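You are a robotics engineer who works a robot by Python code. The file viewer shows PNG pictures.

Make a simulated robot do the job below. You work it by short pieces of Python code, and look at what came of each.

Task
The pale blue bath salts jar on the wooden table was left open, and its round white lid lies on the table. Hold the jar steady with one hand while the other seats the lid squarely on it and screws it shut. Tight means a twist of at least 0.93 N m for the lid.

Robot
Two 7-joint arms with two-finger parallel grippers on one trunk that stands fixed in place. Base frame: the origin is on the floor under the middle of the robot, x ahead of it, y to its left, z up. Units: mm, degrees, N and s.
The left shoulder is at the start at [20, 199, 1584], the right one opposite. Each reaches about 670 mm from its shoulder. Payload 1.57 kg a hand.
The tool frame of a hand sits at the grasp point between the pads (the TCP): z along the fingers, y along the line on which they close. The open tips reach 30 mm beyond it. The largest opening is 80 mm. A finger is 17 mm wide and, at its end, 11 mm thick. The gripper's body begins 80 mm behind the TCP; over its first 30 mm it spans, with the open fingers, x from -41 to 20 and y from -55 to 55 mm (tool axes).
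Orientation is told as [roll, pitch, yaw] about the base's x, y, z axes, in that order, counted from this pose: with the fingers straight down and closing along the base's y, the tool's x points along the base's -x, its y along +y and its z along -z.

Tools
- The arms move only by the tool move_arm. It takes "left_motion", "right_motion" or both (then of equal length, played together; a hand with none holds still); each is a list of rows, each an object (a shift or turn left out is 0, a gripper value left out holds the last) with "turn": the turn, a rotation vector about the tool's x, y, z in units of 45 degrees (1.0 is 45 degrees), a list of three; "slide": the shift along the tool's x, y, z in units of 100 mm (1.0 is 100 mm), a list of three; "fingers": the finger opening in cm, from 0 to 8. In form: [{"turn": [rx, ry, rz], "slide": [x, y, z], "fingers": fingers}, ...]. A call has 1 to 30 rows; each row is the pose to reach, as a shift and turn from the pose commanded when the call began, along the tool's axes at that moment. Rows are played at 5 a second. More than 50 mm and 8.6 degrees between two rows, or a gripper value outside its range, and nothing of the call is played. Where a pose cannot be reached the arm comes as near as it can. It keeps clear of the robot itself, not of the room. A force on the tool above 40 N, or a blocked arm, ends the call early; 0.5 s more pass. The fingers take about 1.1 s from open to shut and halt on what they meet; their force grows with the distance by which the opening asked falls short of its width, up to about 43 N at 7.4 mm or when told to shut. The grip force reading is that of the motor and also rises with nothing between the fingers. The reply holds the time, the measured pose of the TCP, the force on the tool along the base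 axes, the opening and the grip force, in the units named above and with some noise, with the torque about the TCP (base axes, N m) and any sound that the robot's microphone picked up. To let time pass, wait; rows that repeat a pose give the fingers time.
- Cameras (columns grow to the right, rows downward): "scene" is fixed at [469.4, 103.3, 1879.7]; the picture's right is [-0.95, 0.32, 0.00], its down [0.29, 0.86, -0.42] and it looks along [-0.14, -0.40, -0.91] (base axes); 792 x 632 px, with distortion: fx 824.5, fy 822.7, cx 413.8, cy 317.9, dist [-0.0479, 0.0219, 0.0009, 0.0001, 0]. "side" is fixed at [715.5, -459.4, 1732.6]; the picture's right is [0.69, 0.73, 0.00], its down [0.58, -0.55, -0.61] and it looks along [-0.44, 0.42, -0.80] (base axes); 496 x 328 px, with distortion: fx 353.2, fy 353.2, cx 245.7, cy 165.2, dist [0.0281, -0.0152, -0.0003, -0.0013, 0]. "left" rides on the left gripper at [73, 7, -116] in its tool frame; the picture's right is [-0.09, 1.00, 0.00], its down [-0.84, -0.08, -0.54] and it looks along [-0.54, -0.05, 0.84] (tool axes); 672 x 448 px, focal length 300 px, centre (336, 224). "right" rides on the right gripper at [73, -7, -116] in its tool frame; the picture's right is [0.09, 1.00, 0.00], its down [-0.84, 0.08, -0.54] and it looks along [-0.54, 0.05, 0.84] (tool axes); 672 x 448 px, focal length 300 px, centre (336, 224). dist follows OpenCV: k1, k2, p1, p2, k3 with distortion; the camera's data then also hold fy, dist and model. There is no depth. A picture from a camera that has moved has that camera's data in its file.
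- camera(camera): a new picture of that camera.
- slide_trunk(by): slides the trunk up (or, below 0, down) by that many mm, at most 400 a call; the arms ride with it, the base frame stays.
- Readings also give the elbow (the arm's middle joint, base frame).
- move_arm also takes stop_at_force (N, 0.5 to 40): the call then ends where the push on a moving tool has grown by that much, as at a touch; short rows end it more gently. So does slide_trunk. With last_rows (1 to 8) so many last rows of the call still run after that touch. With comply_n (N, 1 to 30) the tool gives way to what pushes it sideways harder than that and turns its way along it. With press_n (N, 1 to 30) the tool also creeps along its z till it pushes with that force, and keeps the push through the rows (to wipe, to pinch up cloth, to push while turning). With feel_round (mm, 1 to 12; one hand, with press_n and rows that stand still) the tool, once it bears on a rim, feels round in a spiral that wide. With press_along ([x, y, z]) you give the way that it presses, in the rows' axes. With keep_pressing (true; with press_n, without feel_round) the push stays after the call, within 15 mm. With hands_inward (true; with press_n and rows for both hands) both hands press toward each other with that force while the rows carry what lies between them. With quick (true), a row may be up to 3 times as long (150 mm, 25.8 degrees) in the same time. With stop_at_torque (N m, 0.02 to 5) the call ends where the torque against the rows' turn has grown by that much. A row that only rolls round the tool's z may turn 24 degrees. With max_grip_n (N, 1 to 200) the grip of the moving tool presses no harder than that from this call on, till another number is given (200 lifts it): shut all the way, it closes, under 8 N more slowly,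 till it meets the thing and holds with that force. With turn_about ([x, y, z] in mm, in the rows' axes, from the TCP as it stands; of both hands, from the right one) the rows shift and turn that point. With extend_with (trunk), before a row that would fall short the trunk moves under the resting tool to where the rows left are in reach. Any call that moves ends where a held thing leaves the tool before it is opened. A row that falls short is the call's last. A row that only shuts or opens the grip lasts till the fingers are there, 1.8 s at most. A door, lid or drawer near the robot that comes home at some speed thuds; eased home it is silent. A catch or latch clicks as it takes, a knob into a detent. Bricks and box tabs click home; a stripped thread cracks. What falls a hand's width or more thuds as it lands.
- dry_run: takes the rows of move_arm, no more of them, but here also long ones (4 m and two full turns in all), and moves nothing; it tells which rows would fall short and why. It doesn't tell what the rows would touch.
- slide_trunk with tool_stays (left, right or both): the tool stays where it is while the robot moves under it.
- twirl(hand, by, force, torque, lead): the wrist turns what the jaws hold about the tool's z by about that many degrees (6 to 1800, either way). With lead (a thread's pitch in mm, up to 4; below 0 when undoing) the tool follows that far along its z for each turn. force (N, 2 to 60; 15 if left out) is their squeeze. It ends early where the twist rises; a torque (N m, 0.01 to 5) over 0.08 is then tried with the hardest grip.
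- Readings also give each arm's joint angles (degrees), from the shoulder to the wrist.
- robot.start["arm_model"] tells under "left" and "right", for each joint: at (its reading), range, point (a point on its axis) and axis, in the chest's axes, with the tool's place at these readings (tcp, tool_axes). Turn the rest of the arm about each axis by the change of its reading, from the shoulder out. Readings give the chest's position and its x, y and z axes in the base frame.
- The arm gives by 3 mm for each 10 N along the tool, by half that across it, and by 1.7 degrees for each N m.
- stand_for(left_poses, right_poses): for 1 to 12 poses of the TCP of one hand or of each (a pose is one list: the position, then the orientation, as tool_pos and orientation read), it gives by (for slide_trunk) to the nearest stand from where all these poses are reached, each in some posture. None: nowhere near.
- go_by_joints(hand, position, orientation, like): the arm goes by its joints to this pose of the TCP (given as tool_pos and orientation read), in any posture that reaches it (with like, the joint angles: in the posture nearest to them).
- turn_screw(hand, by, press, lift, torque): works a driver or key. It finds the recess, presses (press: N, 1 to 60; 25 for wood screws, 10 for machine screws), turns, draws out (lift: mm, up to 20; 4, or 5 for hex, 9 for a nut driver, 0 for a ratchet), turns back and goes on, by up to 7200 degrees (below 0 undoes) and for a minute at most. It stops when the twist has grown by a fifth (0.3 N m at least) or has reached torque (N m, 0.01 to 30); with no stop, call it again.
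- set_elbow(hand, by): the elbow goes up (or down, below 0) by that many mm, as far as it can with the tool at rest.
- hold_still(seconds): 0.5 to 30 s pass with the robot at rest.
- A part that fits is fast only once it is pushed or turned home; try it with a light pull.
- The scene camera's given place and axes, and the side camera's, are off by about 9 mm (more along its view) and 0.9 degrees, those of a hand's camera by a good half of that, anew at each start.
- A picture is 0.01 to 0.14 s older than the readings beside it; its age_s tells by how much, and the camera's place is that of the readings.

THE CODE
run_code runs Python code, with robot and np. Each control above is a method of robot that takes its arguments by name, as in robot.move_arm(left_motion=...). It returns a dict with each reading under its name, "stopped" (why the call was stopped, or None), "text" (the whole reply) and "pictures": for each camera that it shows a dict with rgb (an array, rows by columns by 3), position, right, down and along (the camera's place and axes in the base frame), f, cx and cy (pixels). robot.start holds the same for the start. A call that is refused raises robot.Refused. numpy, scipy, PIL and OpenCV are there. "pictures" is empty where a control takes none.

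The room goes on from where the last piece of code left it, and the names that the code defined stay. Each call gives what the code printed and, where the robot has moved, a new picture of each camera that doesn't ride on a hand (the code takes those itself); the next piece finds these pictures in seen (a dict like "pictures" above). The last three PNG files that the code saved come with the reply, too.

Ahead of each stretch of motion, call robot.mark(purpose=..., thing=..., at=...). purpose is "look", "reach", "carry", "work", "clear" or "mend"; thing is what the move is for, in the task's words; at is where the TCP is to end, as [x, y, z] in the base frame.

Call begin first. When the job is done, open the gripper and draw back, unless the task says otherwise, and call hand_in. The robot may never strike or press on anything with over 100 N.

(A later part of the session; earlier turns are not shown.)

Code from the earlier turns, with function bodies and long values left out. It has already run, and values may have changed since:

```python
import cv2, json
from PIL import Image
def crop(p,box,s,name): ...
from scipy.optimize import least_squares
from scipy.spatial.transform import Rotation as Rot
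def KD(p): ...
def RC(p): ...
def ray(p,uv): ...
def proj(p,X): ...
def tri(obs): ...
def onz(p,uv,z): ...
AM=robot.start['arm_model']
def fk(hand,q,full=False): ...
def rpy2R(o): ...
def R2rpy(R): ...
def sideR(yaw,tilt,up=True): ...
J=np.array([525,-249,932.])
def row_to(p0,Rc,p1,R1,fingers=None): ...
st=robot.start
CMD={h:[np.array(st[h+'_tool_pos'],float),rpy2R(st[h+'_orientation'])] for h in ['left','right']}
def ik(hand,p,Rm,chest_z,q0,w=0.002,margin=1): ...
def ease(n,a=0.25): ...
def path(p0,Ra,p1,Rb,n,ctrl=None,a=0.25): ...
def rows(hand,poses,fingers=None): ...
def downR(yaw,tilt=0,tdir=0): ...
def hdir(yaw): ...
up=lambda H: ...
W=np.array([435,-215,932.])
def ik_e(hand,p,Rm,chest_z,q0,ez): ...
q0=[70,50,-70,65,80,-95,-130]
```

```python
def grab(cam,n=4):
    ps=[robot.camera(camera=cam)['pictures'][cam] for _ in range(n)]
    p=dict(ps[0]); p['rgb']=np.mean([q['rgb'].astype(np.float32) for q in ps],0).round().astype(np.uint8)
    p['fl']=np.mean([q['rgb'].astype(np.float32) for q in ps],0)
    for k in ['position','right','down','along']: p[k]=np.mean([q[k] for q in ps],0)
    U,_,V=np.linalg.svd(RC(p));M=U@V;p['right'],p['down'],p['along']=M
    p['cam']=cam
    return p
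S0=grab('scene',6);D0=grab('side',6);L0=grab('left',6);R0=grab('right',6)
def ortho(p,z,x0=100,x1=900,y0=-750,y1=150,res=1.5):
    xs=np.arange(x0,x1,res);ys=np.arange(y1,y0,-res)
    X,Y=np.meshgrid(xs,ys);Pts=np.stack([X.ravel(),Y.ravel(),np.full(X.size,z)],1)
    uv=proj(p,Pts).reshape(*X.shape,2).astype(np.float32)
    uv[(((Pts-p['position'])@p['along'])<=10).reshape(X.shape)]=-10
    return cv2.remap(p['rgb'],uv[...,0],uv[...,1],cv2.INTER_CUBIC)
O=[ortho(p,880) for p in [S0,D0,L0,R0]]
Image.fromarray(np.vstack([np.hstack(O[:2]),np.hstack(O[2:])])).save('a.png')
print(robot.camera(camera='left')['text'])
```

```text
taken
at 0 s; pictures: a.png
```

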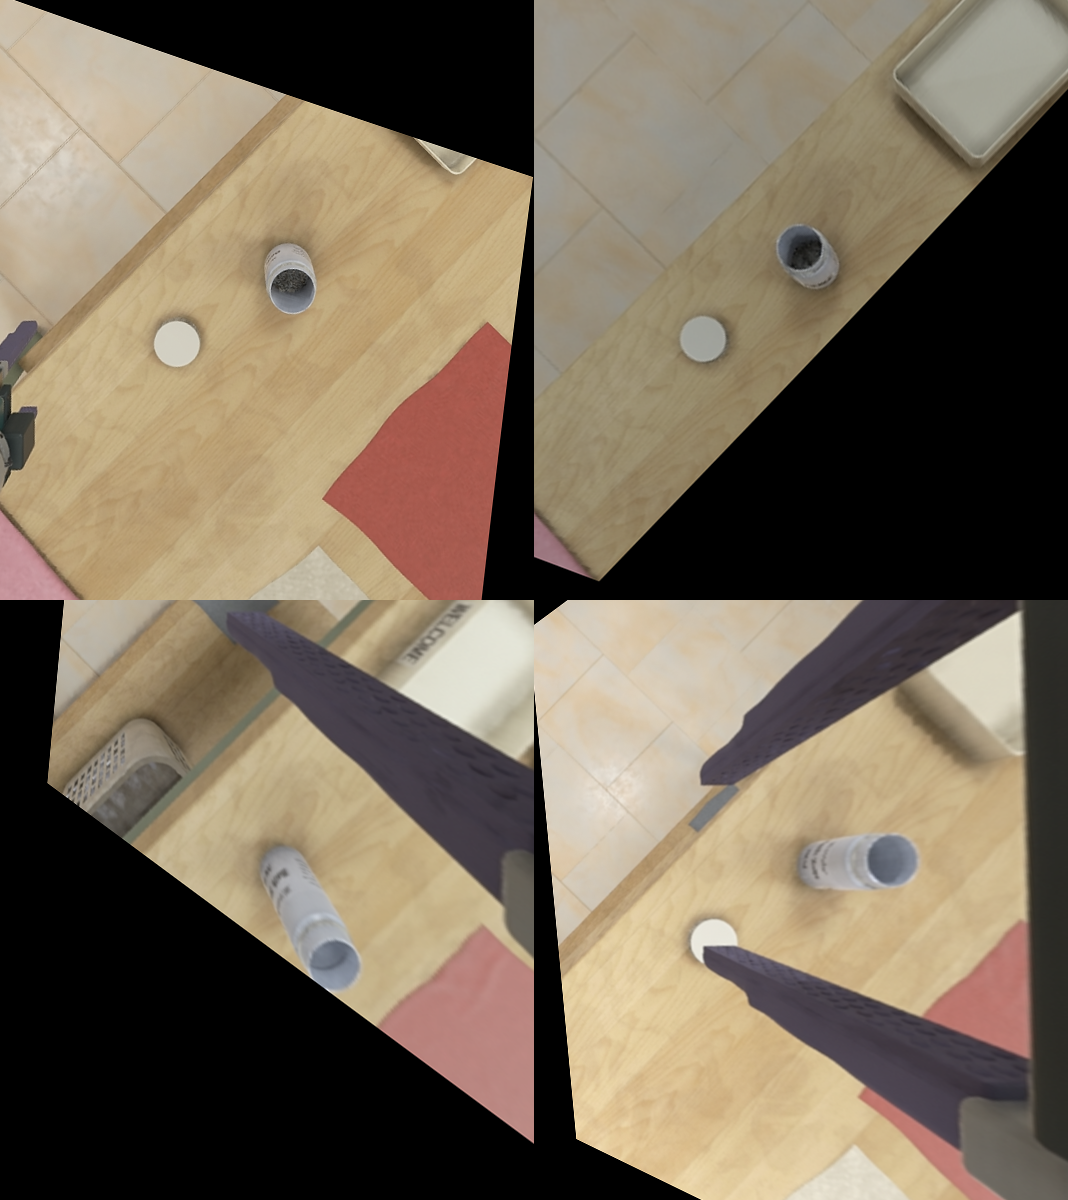

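```python
CAL={c:np.zeros(6) for c in ['scene','side','left','right']}; ZT=880.
def cor(p,cal=None):
    c=(cal or CAL)[p['cam']]; M=RC(p); q=dict(p)
    q['position']=p['position']+M.T@c[:3]
    q['right'],q['down'],q['along']=Rot.from_rotvec(np.radians(c[3:])).as_matrix()@M
    return q
def norm_pts(p,uv):
    K,D=KD(p); n=cv2.undistortPoints(np.array(uv,float).reshape(-1,1,2),K,D)[:,0]; return np.c_[n,np.ones(len(n))]
def back(p,n,z):
    d=n@RC(p); return p['position']+d*((z-p['position'][2])/d[:,2])[:,None]
def projn(p,X):
    c=(X-p['position'])@RC(p).T; return c[:,:2]/c[:,2:]
def prep(p,box,res):
    x0,x1,y0,y1=box; q=cor(p)
    xs=np.arange(x0,x1,res);ys=np.arange(y1,y0,-res)
    X,Y=np.meshgrid(xs,ys);Pts=np.stack([X.ravel(),Y.ravel(),np.full(X.size,ZT)],1)
    uv=proj(q,Pts).reshape(*X.shape,2).astype(np.float32)
    uv[(((Pts-q['position'])@q['along'])<=10).reshape(X.shape)]=-10
    im=cv2.remap(p['fl'],uv[...,0],uv[...,1],cv2.INTER_CUBIC)
    hsv=cv2.cvtColor(np.clip(im,0,255).astype(np.uint8),cv2.COLOR_RGB2HSV)
    m=(hsv[...,0]>12)&(hsv[...,0]<30)&(hsv[...,1]>50)&(hsv[...,2]>80)&(X-Y>570)
    m=cv2.erode(m.astype(np.uint8),np.ones((9,9),np.uint8))
    g=np.log(np.maximum(im.mean(2),5))
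    bl=lambda s:cv2.GaussianBlur(g*m,(0,0),s)/(cv2.GaussianBlur(m.astype(np.float32),(0,0),s)+1e-6)
    return ((bl(1.2)-bl(5))*m).astype(np.float32),m,q
def match(pa,pb,box=(100,900,-750,150),res=1.0,hw=28,sr=12,step=30,thr=0.7):
    A,ma,qa=prep(pa,box,res);B,mb,qb=prep(pb,box,res);out=[]
    for r in range(hw+sr,A.shape[0]-hw-sr,step):
        for c in range(hw+sr,A.shape[1]-hw-sr,step):
            if ma[r-hw:r+hw+1,c-hw:c+hw+1].mean()<.99 or mb[r-hw:r+hw+1,c-hw:c+hw+1].mean()<.99: continue
            S=cv2.matchTemplate(B[r-hw-sr:r+hw+sr+1,c-hw-sr:c+hw+sr+1],A[r-hw:r+hw+1,c-hw:c+hw+1],cv2.TM_CCOEFF_NORMED)
            i,j=np.unravel_index(S.argmax(),S.shape)
            if S[i,j]<thr or i in(0,2*sr) or j in (0,2*sr): continue
            g=np.array([S[i,j+1]-S[i,j-1],S[i+1,j]-S[i-1,j]])/2
            hxy=(S[i+1,j+1]+S[i-1,j-1]-S[i+1,j-1]-S[i-1,j+1])/4
            Hs=-np.array([[S[i,j+1]+S[i,j-1]-2*S[i,j],hxy],[hxy,S[i+1,j]+S[i-1,j]-2*S[i,j]]])
            if np.linalg.eigvalsh(Hs)[0]<0.004: continue
            d=np.linalg.solve(Hs,g)
            if abs(d).max()>1.5: continue
            d+= [j-sr,i-sr]
            Xa=np.array([box[0]+c*res,box[3]-r*res,ZT]);Xb=Xa+[d[0]*res,-d[1]*res,0]
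            Wm=np.linalg.cholesky(Hs*12/(1.05-S[i,j])).T@np.diag([1,-1])/res
            out.append((Xa,Xb,Wm))
    if not out: return None
    Xa,Xb,Wm=map(np.array,zip(*out));o=np.ones((len(Xa),1))
    return dict(a=pa,b=pb,na=np.c_[projn(qa,Xa),o],nb=np.c_[projn(qb,Xb),o],W=Wm)
import itertools
MS=[]
for a,b in itertools.combinations([S0,D0,L0,R0],2):
    m=match(a,b,sr=18);print(a['cam'],b['cam'],0 if m is None else len(m['W']))
    if m: MS.append(m)
PTS={'jar':[(S0,(264.5,402.9)),(D0,(255.1,271.1)),(R0,(220+549/5-.5,140+838/5-.5)),(L0,(143/7-.5,200+540/7-.5))],
     'lid':[(S0,(374.3,310.3)),(D0,(174.8,267.1))]}
cams=list(CAL)
def BA(extra=None,xe=None):
    global CAL,ZT
    names=list(PTS);X0=[tri([(cor(p),uv) for p,uv in PTS[n]])[0] for n in names]
    N={n:[norm_pts(p,[uv])[0] for p,uv in PTS[n]] for n in names}
    k=25+3*len(names)
    def f(x):
        cal={c:x[6*i:6*i+6] for i,c in enumerate(cams)};z=x[24];r=[]
        for c in cams:
            s=1 if c in('scene','side') else .55
            r.append(cal[c]/(np.array([4.5,4.5,7,.52,.52,.52])*s))
        for m in MS:
            d=(back(cor(m['a'],cal),m['na'],z)-back(cor(m['b'],cal),m['nb'],z))[:,:2]
            e=np.einsum('nij,nj->ni',m['W'],d).ravel()
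            r.append(np.sign(e)*np.sqrt(4*np.log1p(e*e/4))*min(1,np.sqrt(30/len(d))))
        for i,n in enumerate(names):
            for (p,uv),nn in zip(PTS[n],N[n]):
                r.append((projn(cor(p,cal),x[None,25+3*i:28+3*i])[0]-nn[:2])*p['f']/0.6)
        if extra: r.append(extra(cal,z,x[k:]))
        return np.concatenate(r)
    x0=np.r_[np.concatenate([CAL[c] for c in cams]),ZT,np.ravel(X0),xe if xe is not None else []]
    s=least_squares(f,x0,x_scale='jac');sd=np.sqrt(np.diag(np.linalg.pinv(s.jac.T@s.jac)))
    CAL={c:s.x[6*i:6*i+6] for i,c in enumerate(cams)};ZT=s.x[24]
    for i,c in enumerate(cams): print(c,CAL[c].round(2),sd[6*i:6*i+6].round(2))
    print('ZT',ZT.round(1),sd[24].round(1),'rms',np.sqrt(np.mean(s.fun**2)).round(2))
    for i,n in enumerate(names): print(n,s.x[25+3*i:28+3*i].round(1),sd[25+3*i:28+3*i].round(1))
    if extra: print('extra',s.x[k:].round(2),sd[k:].round(2))
    return s.x[k:]
np.set_printoptions(suppress=True,linewidth=160)
BA()
```

```text
scene side 76
scene left 33
scene right 159
side left 14
side right 66
left right 31
scene [ 7.13 -7.97  2.37  0.41  0.29  0.3 ] [2.2  2.1  3.27 0.08 0.1  0.14]
side [ 1.   -0.93 -3.65  0.27 -0.17  0.26] [2.45 2.65 3.66 0.1  0.13 0.13]
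left [ 0.76  0.63  3.96  0.12 -0.19  0.25] [2.13 1.78 2.29 0.05 0.1  0.13]
right [ 0.57  0.81  1.97  0.    0.02 -0.52] [1.95 1.8  2.26 0.05 0.09 0.13]
ZT 878.2 3.1 rms 0.24
jar [ 528.1 -247.7  976.4] [2.3 2.1 2.8]
lid [ 364.3 -359.8  889.4] [2.2 2.5 3.9]
at 0 s; pictures: none, as the robot has not moved
```

```python
def show(r,hands=('left','right')):
    print('stopped:',r['stopped'],'t',r.get('t'),'chest',r.get('chest position'))
    for h in hands:
        print(h,*[f"{k}={r.get(h+'_'+k)}" for k in ['tool_pos','orientation','ft_force','ft_torque','width','gripper_force','joint angles','elbow']])
    for k,v in r.items():
        if not k.startswith(('left_','right_','chest','trunk')) and k not in('t','text','pictures','stopped'): print(k,v)
def sync(r,h): CMD[h]=[np.array(r[h+'_tool_pos'],float),rpy2R(r[h+'_orientation'])]
J=np.array([528.,-247.7,930.]);YAW=-50
RL=sideR(YAW,7); pL=J-hdir(YAW)*85+[0,0,8]
pR=np.array([368,-362,965.]);RR=downR(160,20,-25)
robot.mark(purpose='reach',thing='pale blue bath salts jar',at=pL.round(1).tolist())
r=robot.slide_trunk(by=-198);show(r)
L1=grab('left');R1=grab('right')
H=r['chest position'][2];dz=np.array([0,0,400.])
qL=ik_e('left',pL+dz,RL,H,[85,0,-95,80,5,-20,-95],-10);print(qL)
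qR=ik_e('right',pR+dz,RR,H,[120,60,-90,80,90,-100,-140],60);print(qR)
r=robot.go_by_joints(hand='left',position=(pL+dz).tolist(),orientation=R2rpy(RL).tolist(),like=qL[0].tolist());show(r,['left'])
robot.mark(purpose='reach',thing='round white lid',at=pR.tolist())
r=robot.go_by_joints(hand='right',position=(pR+dz).tolist(),orientation=R2rpy(RR).tolist(),like=qR[0].tolist());show(r)
L2=grab('left');R2=grab('right')
Image.fromarray(np.vstack([np.hstack([L1['rgb'],R1['rgb']]),np.hstack([L2['rgb'],R2['rgb']])])).save('a.png')
```

```text
stopped: None t 3.0 chest [0.2, -0.7, 1386.4]
left tool_pos=[313.3, 274.6, 1021.5] orientation=[0.1, 0.0, 0.0] ft_force=[-0.9, 0.1, 0.1] ft_torque=[-0.01, 0.0, -0.02] width=79.9 gripper_force=0.1 joint angles=[24.7, 48.1, -35.8, 98.9, 52.5, -92.2, 30.1] elbow=[109.6, 368.4, 1239.1]
right tool_pos=[229.2, -262.6, 994.8] orientation=[-0.1, 0.0, 0.0] ft_force=[0.4, -0.1, 0.6] ft_torque=[-0.01, 0.01, -0.01] width=80.1 gripper_force=0.1 joint angles=[-5.1, 44.0, -16.7, 117.4, 39.7, -94.5, 30.2] elbow=[28.4, -359.5, 1206.3]
(array([ 87.9,   2.8, -92.6,  78.8,   8. , -26.2, -97.2]), np.float64(0.0), array([ 261.,  185., 1376.]))
(array([ 118.1,   65.5,  -84.8,   91.8,   86.9, -107.6, -136.4]), np.float64(0.0), array([ 128., -406., 1446.]))
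stopped: None t 5.9 chest [0.2, -0.7, 1386.9]
left tool_pos=[474.4, -182.6, 1338.1] orientation=[-0.1, 83.0, 129.9] ft_force=[0.0, 0.3, 0.3] ft_torque=[0.0, -0.02, -0.04] width=79.9 gripper_force=0.1 joint angles=[88.6, 2.7, -93.7, 78.4, 7.4, -25.7, -95.5] elbow=[259.8, 183.5, 1382.5]
Traceback (most recent call last):
  File "code11", line 20, in <module>
    r=robot.go_by_joints(hand='right',position=(pR+dz).tolist(),orientation=R2rpy(RR).tolist(),like=qR[0].tolist());show(r)
Refused: it found no way there; nothing moved
at 6 s; pictures: scene, side
```

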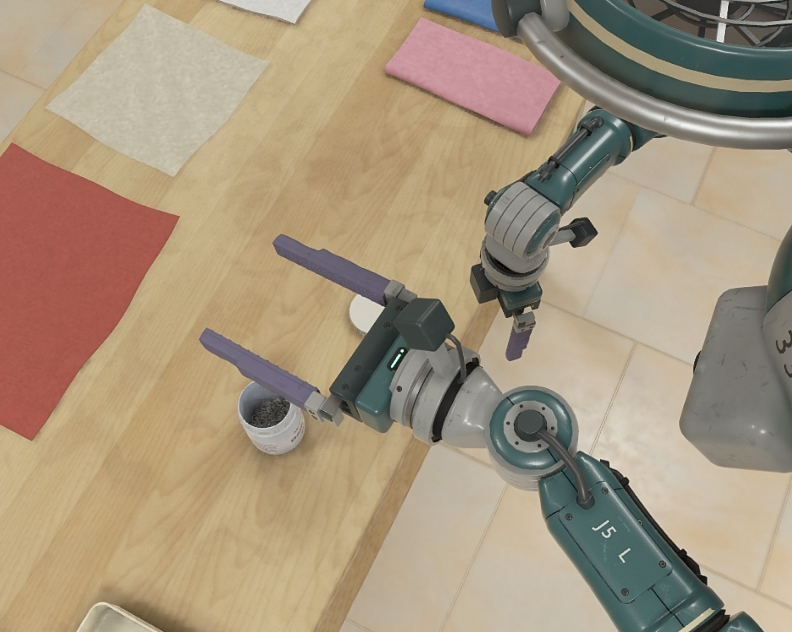

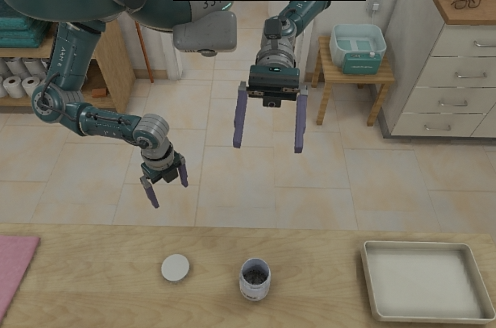

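```python
sync(r,'left')
S2=grab('scene');D2=grab('side');L2=grab('left');R2=grab('right')
crop(S2,(472,0,792,220),3,'a.png');crop(D2,(0,0,250,150),4,'b.png')
Image.fromarray(np.vstack([np.hstack([L1['rgb'],R1['rgb']]),np.hstack([L2['rgb'],R2['rgb']])])).save('c.png')
print(r['text'])
```

```text
t: 5.9
left_tool_pos: [474.4, -182.6, 1338.1]
left_orientation: [-0.1, 83.0, 129.9]
left_ft_force: [0.0, 0.3, 0.3]
left_ft_torque: [0.0, -0.02, -0.04]
left_width: 79.9
left_gripper_force: 0.1
left_joint angles: [88.6, 2.7, -93.7, 78.4, 7.4, -25.7, -95.5]
left_elbow: [259.8, 183.5, 1382.5]
right_tool_pos: [229.2, -261.6, 993.3]
right_orientation: [0.0, 0.0, 0.1]
right_ft_force: [-0.3, -0.4, 0.3]
right_ft_torque: [0.02, 0.02, 0.0]
right_width: 80.1
right_gripper_force: 0.0
right_joint angles: [-5.1, 43.9, -16.8, 117.2, 39.6, -94.3, 30.1]
right_elbow: [29.5, -357.1, 1208.3]
trunk travel left (down, up): [-761.0, 479.0]
chest position: [0.2, -0.7, 1386.9]
chest axes: [[1.0, 0.0, 0.0], [0.0, 1.0, 0.0], [0.0, 0.0, 1.0]]
at 6 s; pictures: a.png, b.png, c.png
```

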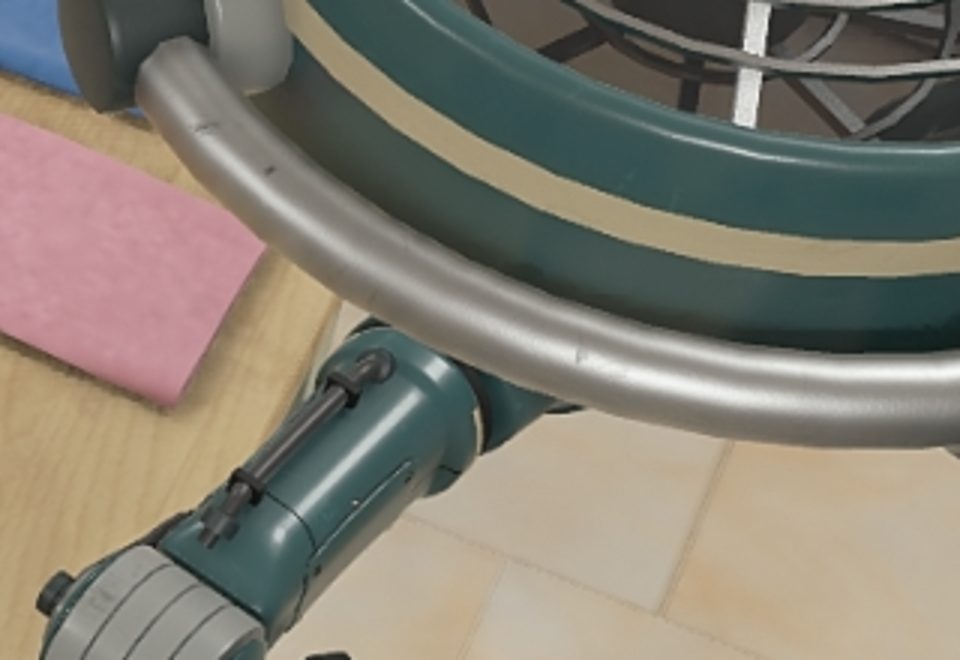

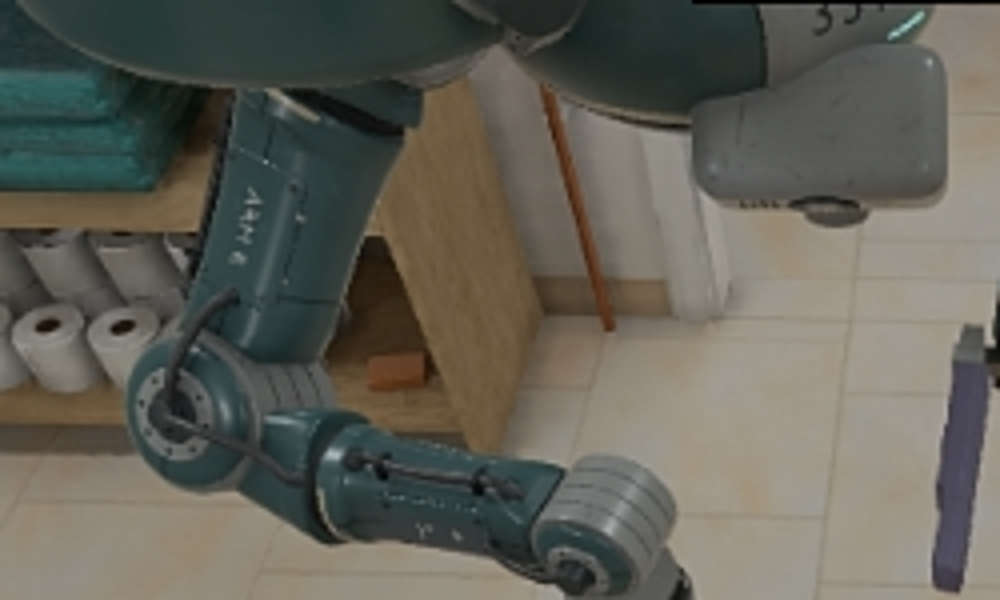

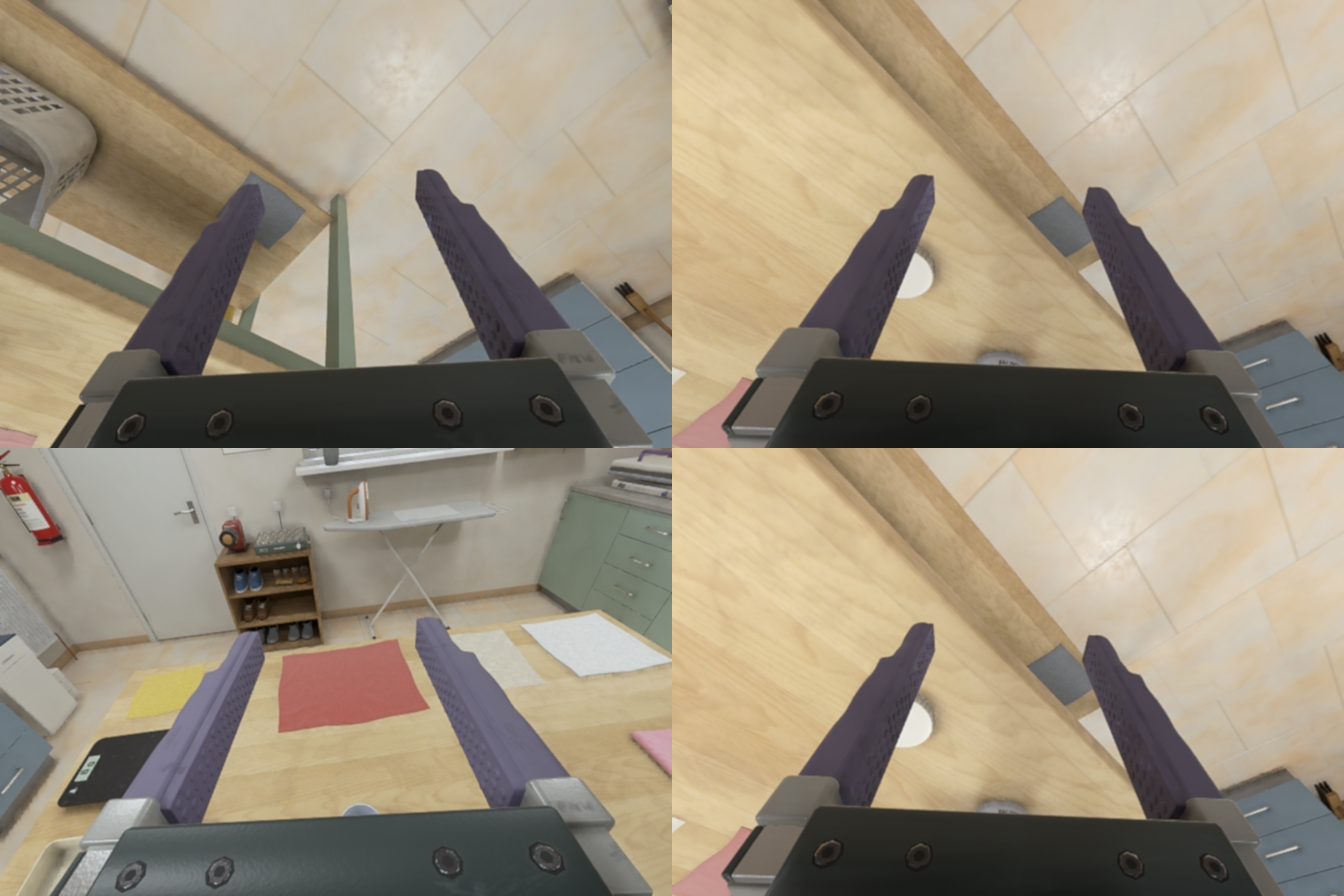

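```python
sync(r,'right');CMD['left']=[pL+dz,RL]
H=1386.9;up=lambda h:np.array([0,0,H-h])
for b in [20,17,15,13,11,9,7]:
    ps=[(J-hdir(YAW)*bb+up(987),RL) for bb in [70,55,40,30,24,b]]
    print(b,robot.dry_run(left_motion=rows('left',ps))['text'])
for Wxy in [(435,-215),(445,-205),(425,-225)]:
  for HW in [1150,1170,1190]:
    W=np.array([*Wxy,930.]);Rw=sideR(-60,7);pw=W-hdir(-60)*16
    pl=[(J-hdir(YAW)*bb+up(987),RL) for bb in [40,17]]+[(pw+up(h),Rw) for h in [987,1050,1110,HW]]
    pr=[(np.array([215,-170,993.]),downR(45))]*6
    pr+=[(np.array([250,-170,960.])+up(HW),downR(100)),(np.array([364,-360,960.])+up(HW),downR(160)),(np.array([364,-360,910.])+up(HW),downR(160)),(np.array([390,-310,1020.])+up(HW),downR(170)),(np.array([*Wxy,1025.])+up(HW),downR(185))]
    pr+=[(np.array([*Wxy,995.])+up(HW),downR(y)) for y in range(185,-136,-20)]
    pl+=[pl[-1]]*(len(pr)-len(pl))
    try: print(Wxy,HW,robot.dry_run(left_motion=rows('left',pl),right_motion=rows('right',pr))['text'])
    except Exception as e: print(e)
```

```text
20 every row is in reach
17 every row is in reach
15 every row is in reach
13 every row is in reach
11 left hand would fall short: row 6 (row 6: joint 2 at its end (1 is at the shoulder); short by 4.0 mm and 0.0 degrees; no clear posture reaches the last pose from here; with extend_with the robot looks for a place from which the rows are in reach)
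9 left hand would fall short: row 6 (row 6: joint 2 at its end (1 is at the shoulder); short by 5.0 mm and 0.0 degrees; no clear posture reaches the last pose from here; with extend_with the robot looks for a place from which the rows are in reach)
7 left hand would fall short: row 6 (row 6: joint 2 at its end (1 is at the shoulder); short by 8.0 mm and 0.0 degrees; no clear posture reaches the last pose from here; with extend_with the robot looks for a place from which the rows are in reach)
(435, -215) 1150 right hand would fall short: row 11, 12, 13 (row 11: joint 6, 7 at its end (1 is at the shoulder); short by 9.0 mm and 29.0 degrees; another posture of the arm reaches the last pose; with extend_with the robot looks for a place from which the rows are in reach)
(435, -215) 1170 right hand would fall short: row 11, 12, 13 (row 11: joint 6, 7 at its end (1 is at the shoulder); short by 9.0 mm and 29.0 degrees; another posture of the arm reaches the last pose; with extend_with the robot looks for a place from which the rows are in reach)
(435, -215) 1190 right hand would fall short: row 11, 12, 13 (row 11: joint 6, 7 at its end (1 is at the shoulder); short by 9.0 mm and 28.0 degrees; the last pose is in reach with the trunk moved by -50.0 mm; with extend_with the robot looks for a place from which the rows are in reach)
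(445, -205) 1150 right hand would fall short: row 11, 12, 13 (row 11: joint 6, 7 at its end (1 is at the shoulder); short by 10.0 mm and 27.0 degrees; another posture of the arm reaches the last pose; with extend_with the robot looks for a place from which the rows are in reach)
(445, -205) 1170 right hand would fall short: row 11, 12, 13 (row 11: joint 6, 7 at its end (1 is at the shoulder); short by 9.0 mm and 27.0 degrees; another posture of the arm reaches the last pose; with extend_with the robot looks for a place from which the rows are in reach)
(445, -205) 1190 right hand would fall short: row 11, 12, 13 (row 11: joint 6, 7 at its end (1 is at the shoulder); short by 9.0 mm and 26.0 degrees; the last pose is in reach with the trunk moved by -50.0 mm; with extend_with the robot looks for a place from which the rows are in reach)
(425, -225) 1150 right hand would fall short: row 11, 12, 13 (row 11: joint 6, 7 at its end (1 is at the shoulder); short by 10.0 mm and 32.0 degrees; another posture of the arm reaches the last pose; with extend_with the robot looks for a place from which the rows are in reach)
(425, -225) 1170 right hand would fall short: row 11, 12, 13 (row 11: joint 6, 7 at its end (1 is at the shoulder); short by 9.0 mm and 31.0 degrees; another posture of the arm reaches the last pose; with extend_with the robot looks for a place from which the rows are in reach)
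(425, -225) 1190 right hand would fall short: row 11, 12, 13 (row 11: joint 6, 7 at its end (1 is at the shoulder); short by 8.0 mm and 30.0 degrees; the last pose is in reach with the trunk moved by -50.0 mm; with extend_with the robot looks for a place from which the rows are in reach)
at 6 s; pictures: scene, side
```

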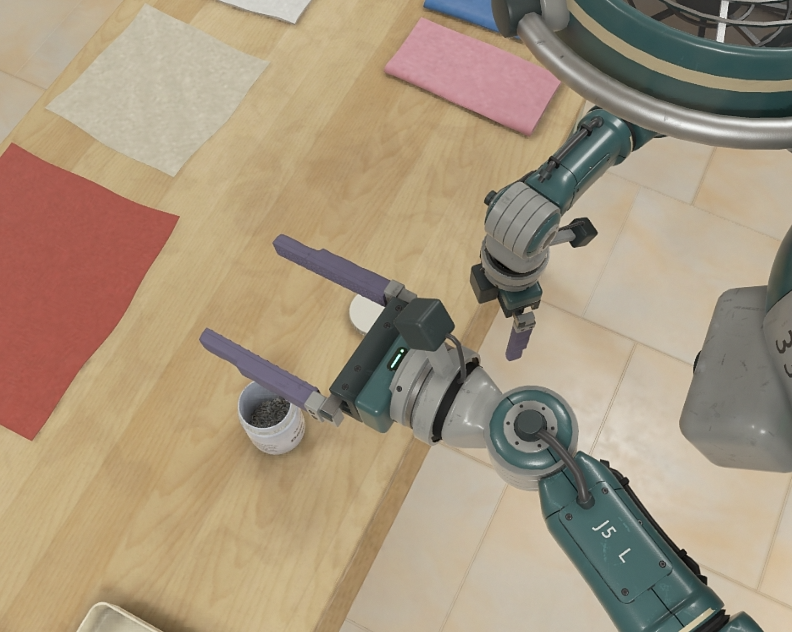

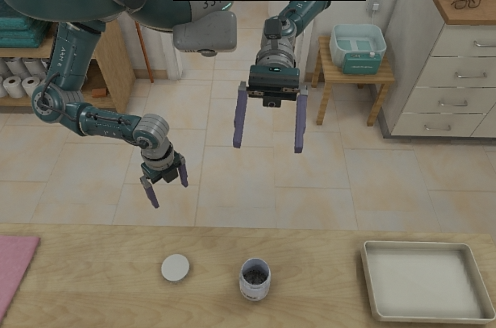

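```python
def go(hand,poses,fingers=None,**kw):
    rw=rows(hand,poses,fingers)
    r=robot.move_arm(**{hand+'_motion':rw},**kw)
    if r['stopped']: sync(r,hand)
    else: CMD[hand]=[np.array(poses[-1][0],float),poses[-1][1]]
    return r
robot.mark(purpose='reach',thing='pale blue bath salts jar',at=pL.round(1).tolist())
ps=path(*CMD['right'],[215,-172,1010],downR(45),8)
d=robot.dry_run(right_motion=rows('right',ps))['text'];print(d)
if d.startswith('every'):
    r=go('right',ps);show(r)
    e=r['right_elbow'];print('elbow from edge',(550-(e[0]-e[1]))/1.414)
    if (550-(e[0]-e[1]))/1.414>95 and not r['stopped']:
        R3=grab('right')
        r=robot.slide_trunk(by=-400);show(r)
        L4=grab('left');crop(L4,(0,0,672,448),2,'a.png')
```

```text
every row is in reach
stopped: None t 8.0 chest [0.2, -0.7, 1386.9]
left tool_pos=[474.2, -182.2, 1338.1] orientation=[-0.4, 83.0, 129.6] ft_force=[0.2, -0.9, 0.5] ft_torque=[0.02, -0.01, -0.01] width=79.9 gripper_force=0.1 joint angles=[88.6, 2.7, -93.7, 78.5, 7.4, -25.8, -95.5] elbow=[259.8, 183.5, 1382.5]
right tool_pos=[213.8, -173.2, 1009.9] orientation=[-0.2, 0.1, 44.8] ft_force=[0.0, -0.5, -0.7] ft_torque=[-0.02, 0.01, 0.02] width=80.1 gripper_force=0.1 joint angles=[7.9, 39.0, -39.8, 125.6, 35.2, -102.1, 7.1] elbow=[66.4, -336.6, 1193.2]
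right joints allow a turn about the tool's z of [200.0, -200.0]
elbow from edge 103.96039603960396
stopped: None t 13.4 chest [-0.7, 0.4, 987.6]
left tool_pos=[472.8, -182.7, 940.1] orientation=[-0.6, 83.0, 129.3] ft_force=[0.5, -0.1, -0.6] ft_torque=[0.02, -0.01, -0.04] width=79.9 gripper_force=0.0 joint angles=[88.4, 2.7, -93.2, 78.5, 7.8, -25.9, -96.4] elbow=[259.7, 183.3, 981.4]
right tool_pos=[214.8, -172.4, 611.6] orientation=[-0.2, 0.0, 44.8] ft_force=[0.2, 0.6, 0.9] ft_torque=[-0.02, -0.01, 0.02] width=80.1 gripper_force=0.1 joint angles=[7.7, 39.0, -39.8, 125.8, 35.2, -102.2, 7.3] elbow=[67.7, -335.6, 793.1]
at 13 s; pictures: scene, side, a.png
```

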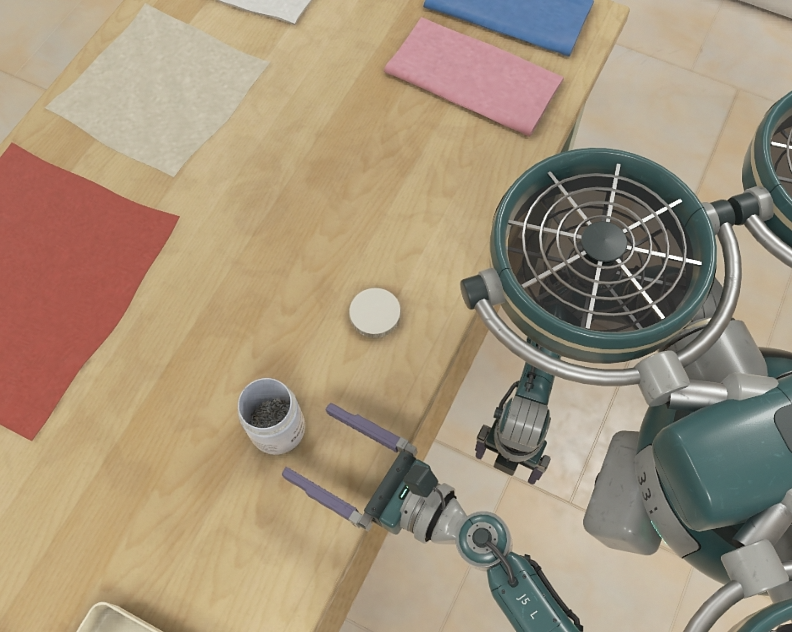

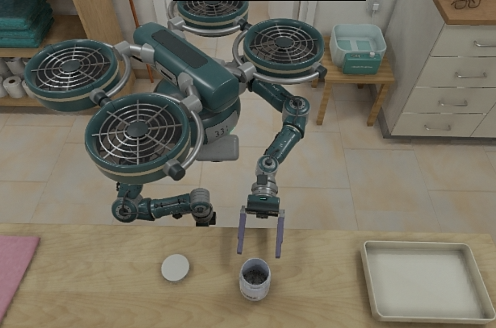

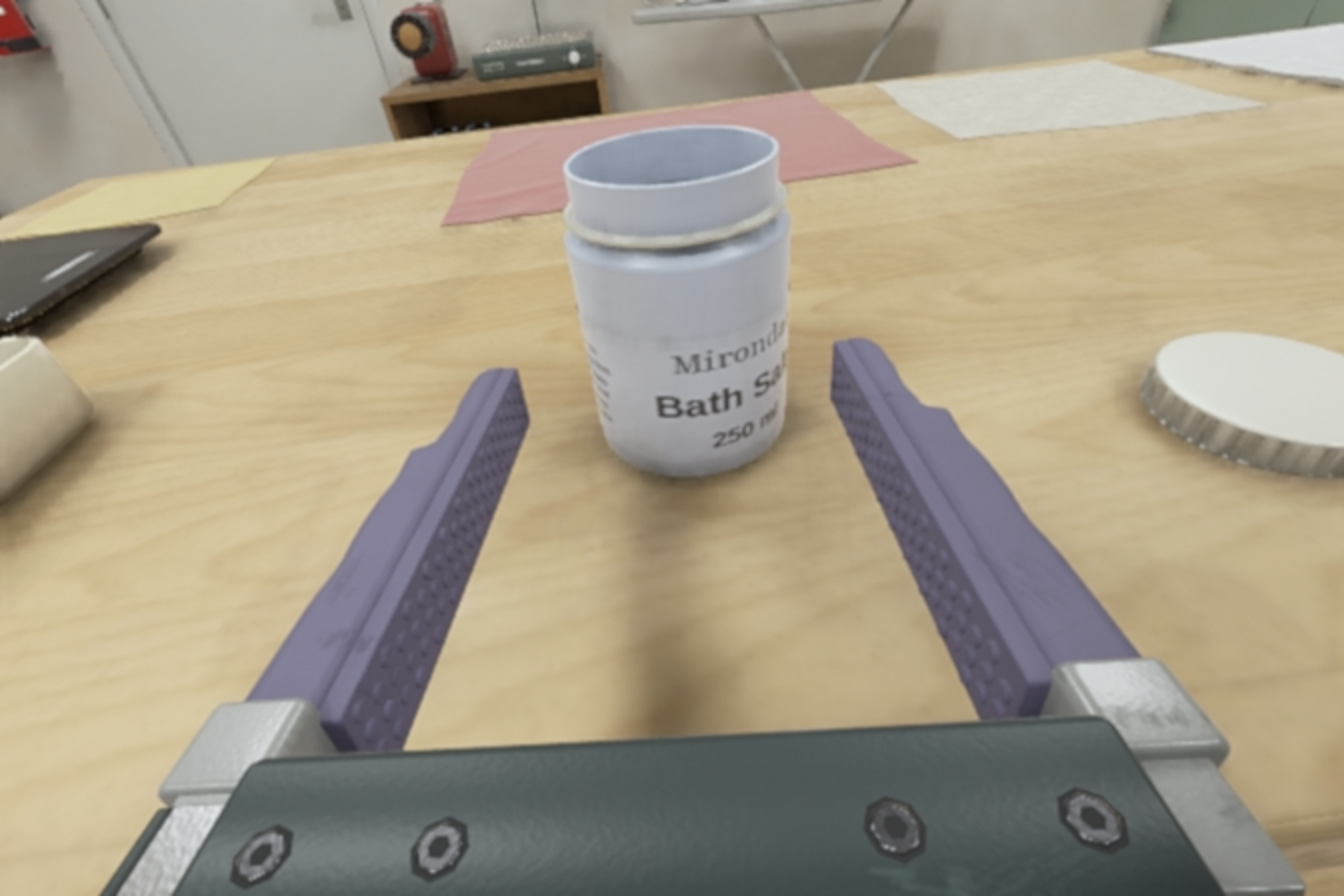

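```python
CMD['left']=[CMD['left'][0]-[0,0,400],CMD['left'][1]];CMD['right']=[CMD['right'][0]-[0,0,400],CMD['right'][1]]
rL4=r;S4=grab('scene');D4=grab('side')
for a,b in [(S0,L2),(S0,L4),(S0,R1),(S0,R3),(R0,R1),(R1,R3),(R1,L4),(R3,L4),(D0,L4),(D0,R1)]:
    m=match(a,b,sr=10,step=25);print(a['cam'],b['cam'],0 if m is None else len(m['W']))
    if m: MS.append(m)
BA()
def circ(c,rad,n=90): 
    t=np.linspace(0,2*np.pi,n,endpoint=False);return np.array(c)+rad*np.c_[np.cos(t),np.sin(t),0*t]
def overlay(p,box,s,curves,name):
    im=np.array(Image.fromarray(p['rgb']).crop(box).resize(((box[2]-box[0])*s,(box[3]-box[1])*s),Image.BICUBIC))
    for X,col in curves:
        for u,v in proj(cor(p),X):
            if abs(u)<5e3 and abs(v)<5e3: cv2.circle(im,(int(round((u+.5-box[0])*s)),int(round((v+.5-box[1])*s))),1,col,-1)
    Image.fromarray(im).save(name)
T=np.array(rL4['left_tool_pos']);A=rpy2R(rL4['left_orientation'])
fing=np.array([[x,y,z] for y in(-40,40) for x in(-8.5,8.5) for z in range(-30,31,2)])
overlay(L4,(220,40,460,260),5,[(circ([528.1,-247.7,976.4],31),(255,0,0)),(circ([528.1,-247.7,878],33),(0,255,0)),(circ([528.1,-247.7,953],33),(0,255,0)),(T+fing@A.T,(255,255,0))],'a.png')
crop(L4,(220,40,460,260),5,'b.png')
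crop(R1,(200,150,480,280),4,'c.png')
```

```text
scene left 108
scene left 112
scene right 52
scene right 15
right right 54
right right 13
right left 8
right left 2
side left 15
side right 33
scene [ 1.85 -8.91  0.5   0.37 -0.06 -0.02] [0.81 0.87 0.3  0.04 0.04 0.02]
side [-0.56 -0.89 -6.08  0.35 -0.21 -0.12] [1.05 1.15 0.39 0.07 0.06 0.02]
left [-0.23  0.28  6.7   0.23 -0.02  0.03] [0.16 0.12 0.22 0.01 0.01 0.01]
right [-1.38 -0.73  0.12 -0.07  0.11 -0.9 ] [0.17 0.13 0.19 0.01 0.01 0.01]
ZT 876.2 0.2 rms 0.59
jar [ 527.7 -251.1  974.5] [0.5 0.6 0.8]
lid [ 362.3 -362.4  887.6] [0.8 1.1 2.6]
at 13 s; pictures: a.png, b.png, c.png
```

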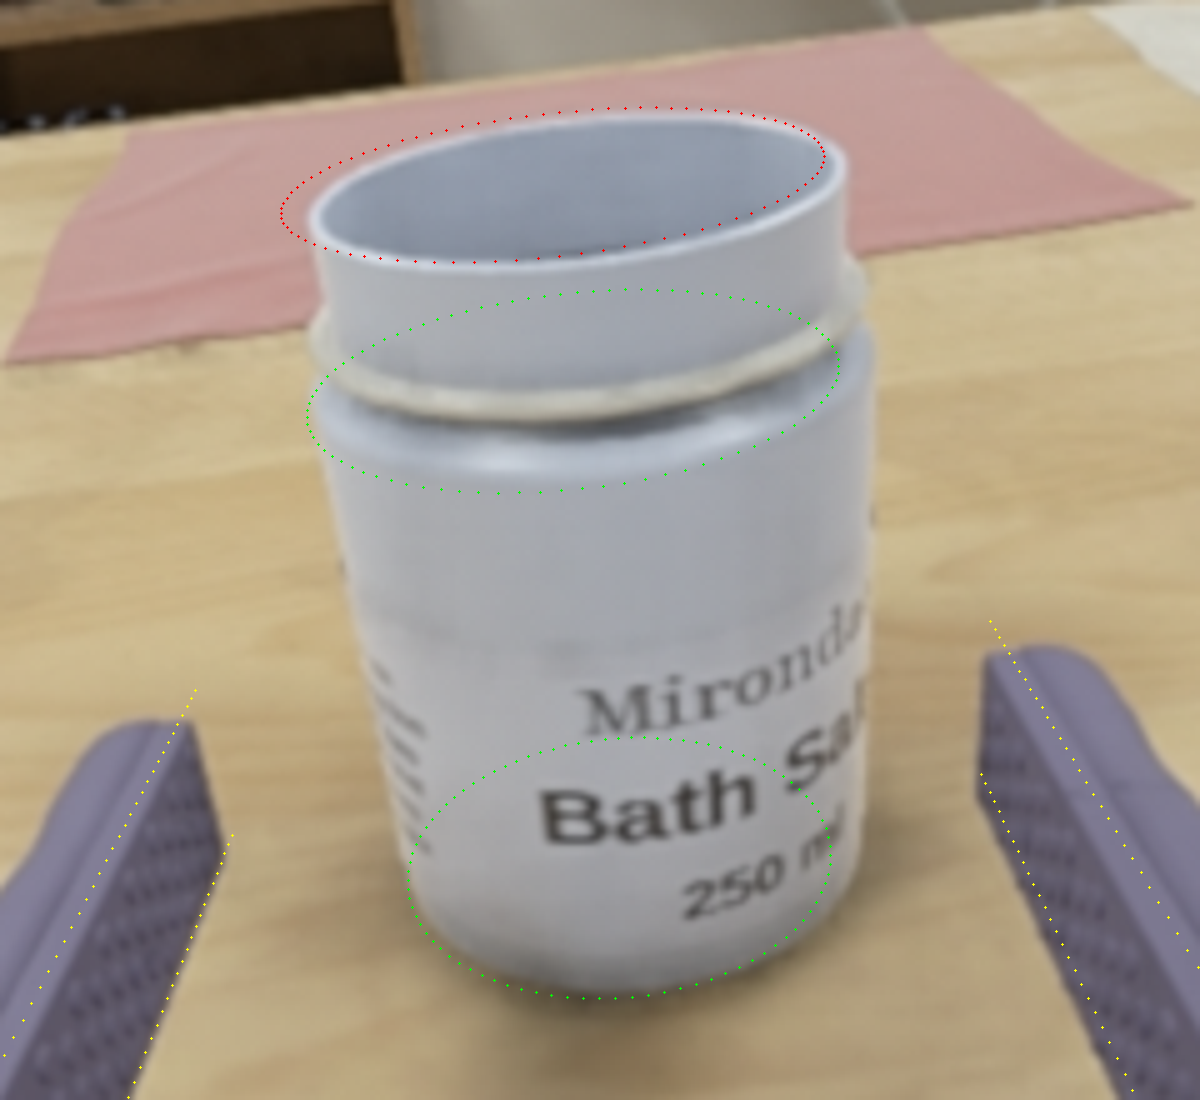

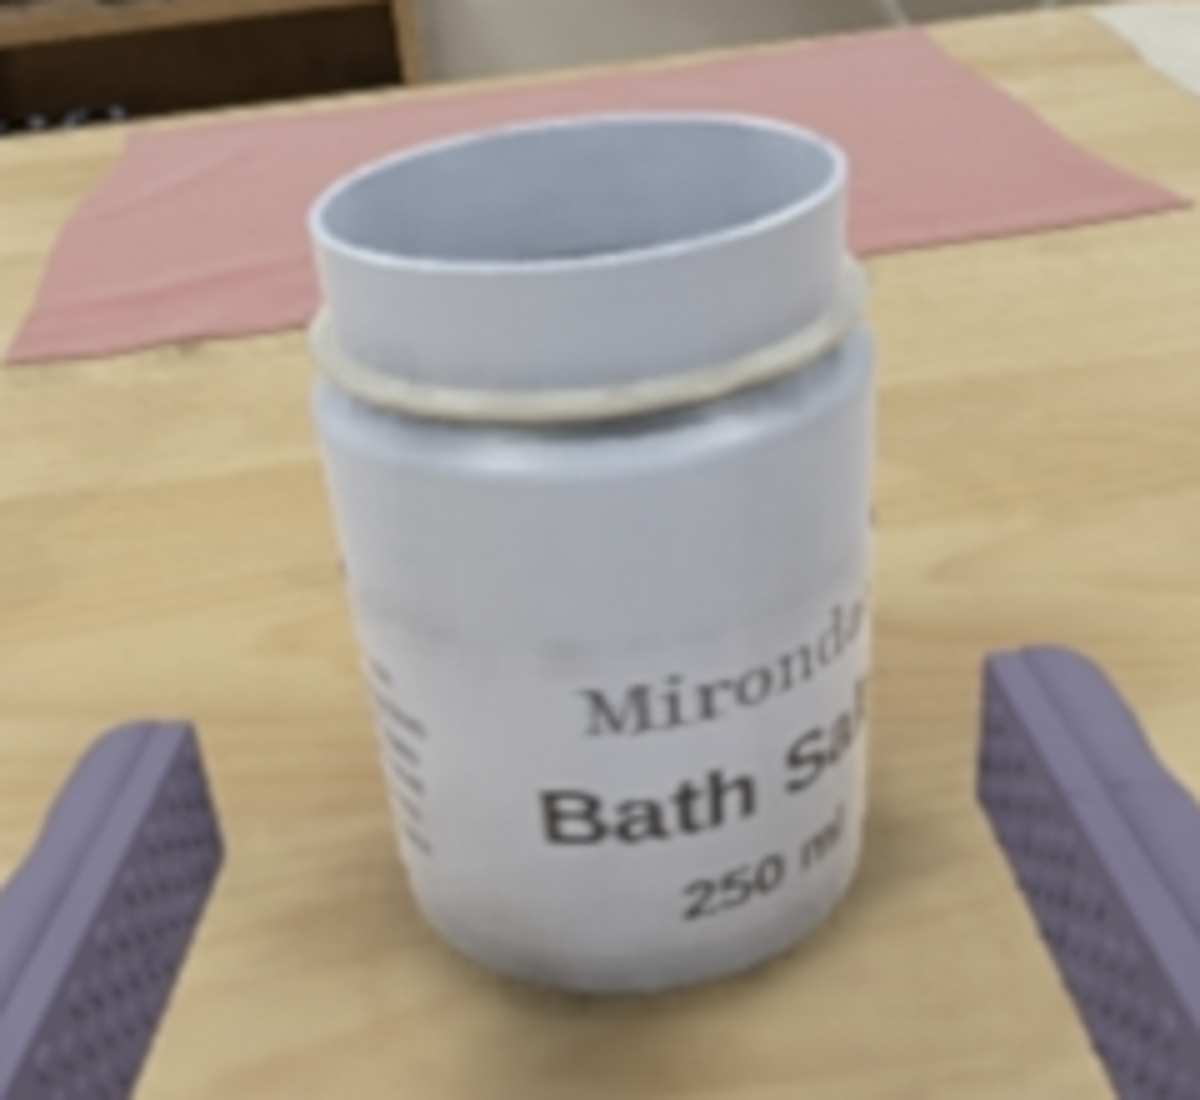

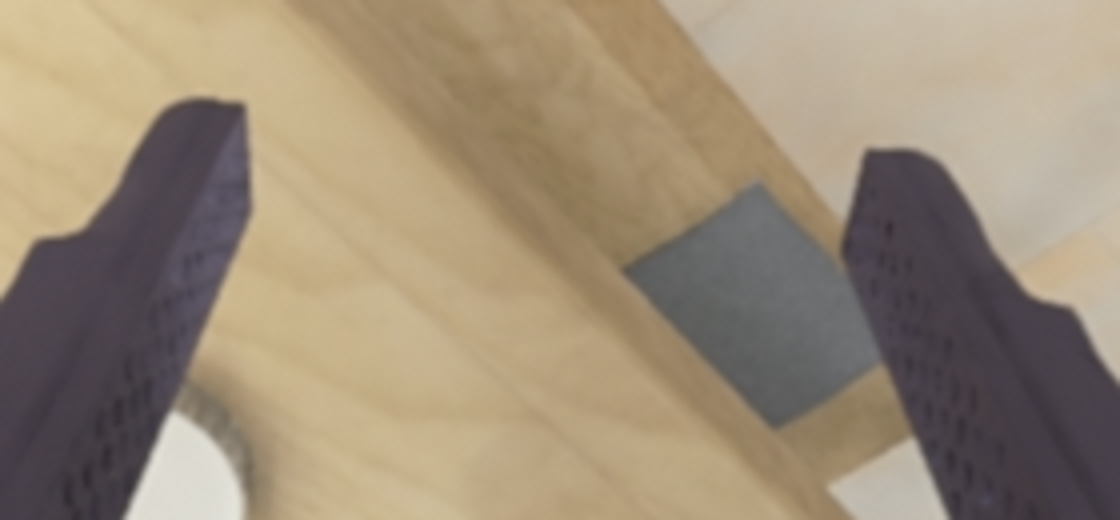

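```python
from scipy.ndimage import map_coordinates, gaussian_filter1d
NOM={}
for h,p in [('left',L0),('right',R0)]:
    A_=rpy2R(st[h+'_orientation']);T_=np.array(st[h+'_tool_pos'])
    print(h,A_.T@(p['position']-T_),(RC(p)@A_).round(4).tolist())
    NOM[h]=dict(p,position=A_.T@(p['position']-T_),right=A_.T@p['right'],down=A_.T@p['down'],along=A_.T@p['along'])
print(A.T@(L4['position']-T),(RC(L4)@A).round(4).tolist())
for i in range(4):
    p=robot.camera(camera='left')['pictures']['left'];print(p['position'],p['along'])
```

```text
left [  73.9           8.40436546 -117.08550995] [[-0.0914, 0.9958, 0.0022], [-0.8366, -0.0756, -0.5426], [-0.5402, -0.0514, 0.84]]
right [  73.21559647   -8.87222826 -117.1       ] [[0.0918, 0.9958, 0.0019], [-0.8367, 0.0781, -0.542], [-0.5399, 0.0482, 0.8404]]
[  71.77090361    5.72845825 -116.28973369] [[-0.0924, 0.9957, 0.0009], [-0.8371, -0.0772, -0.5416], [-0.5392, -0.0508, 0.8406]]
[ 399.9 -104.6 1025.5] [ 0.5326 -0.5566 -0.6376]
[ 399.9 -104.6 1025.5] [ 0.5326 -0.5566 -0.6376]
[ 399.9 -104.6 1025.5] [ 0.5326 -0.5566 -0.6376]
[ 399.9 -104.6 1025.5] [ 0.5326 -0.5566 -0.6376]
at 13 s; pictures: none, as the robot has not moved
```

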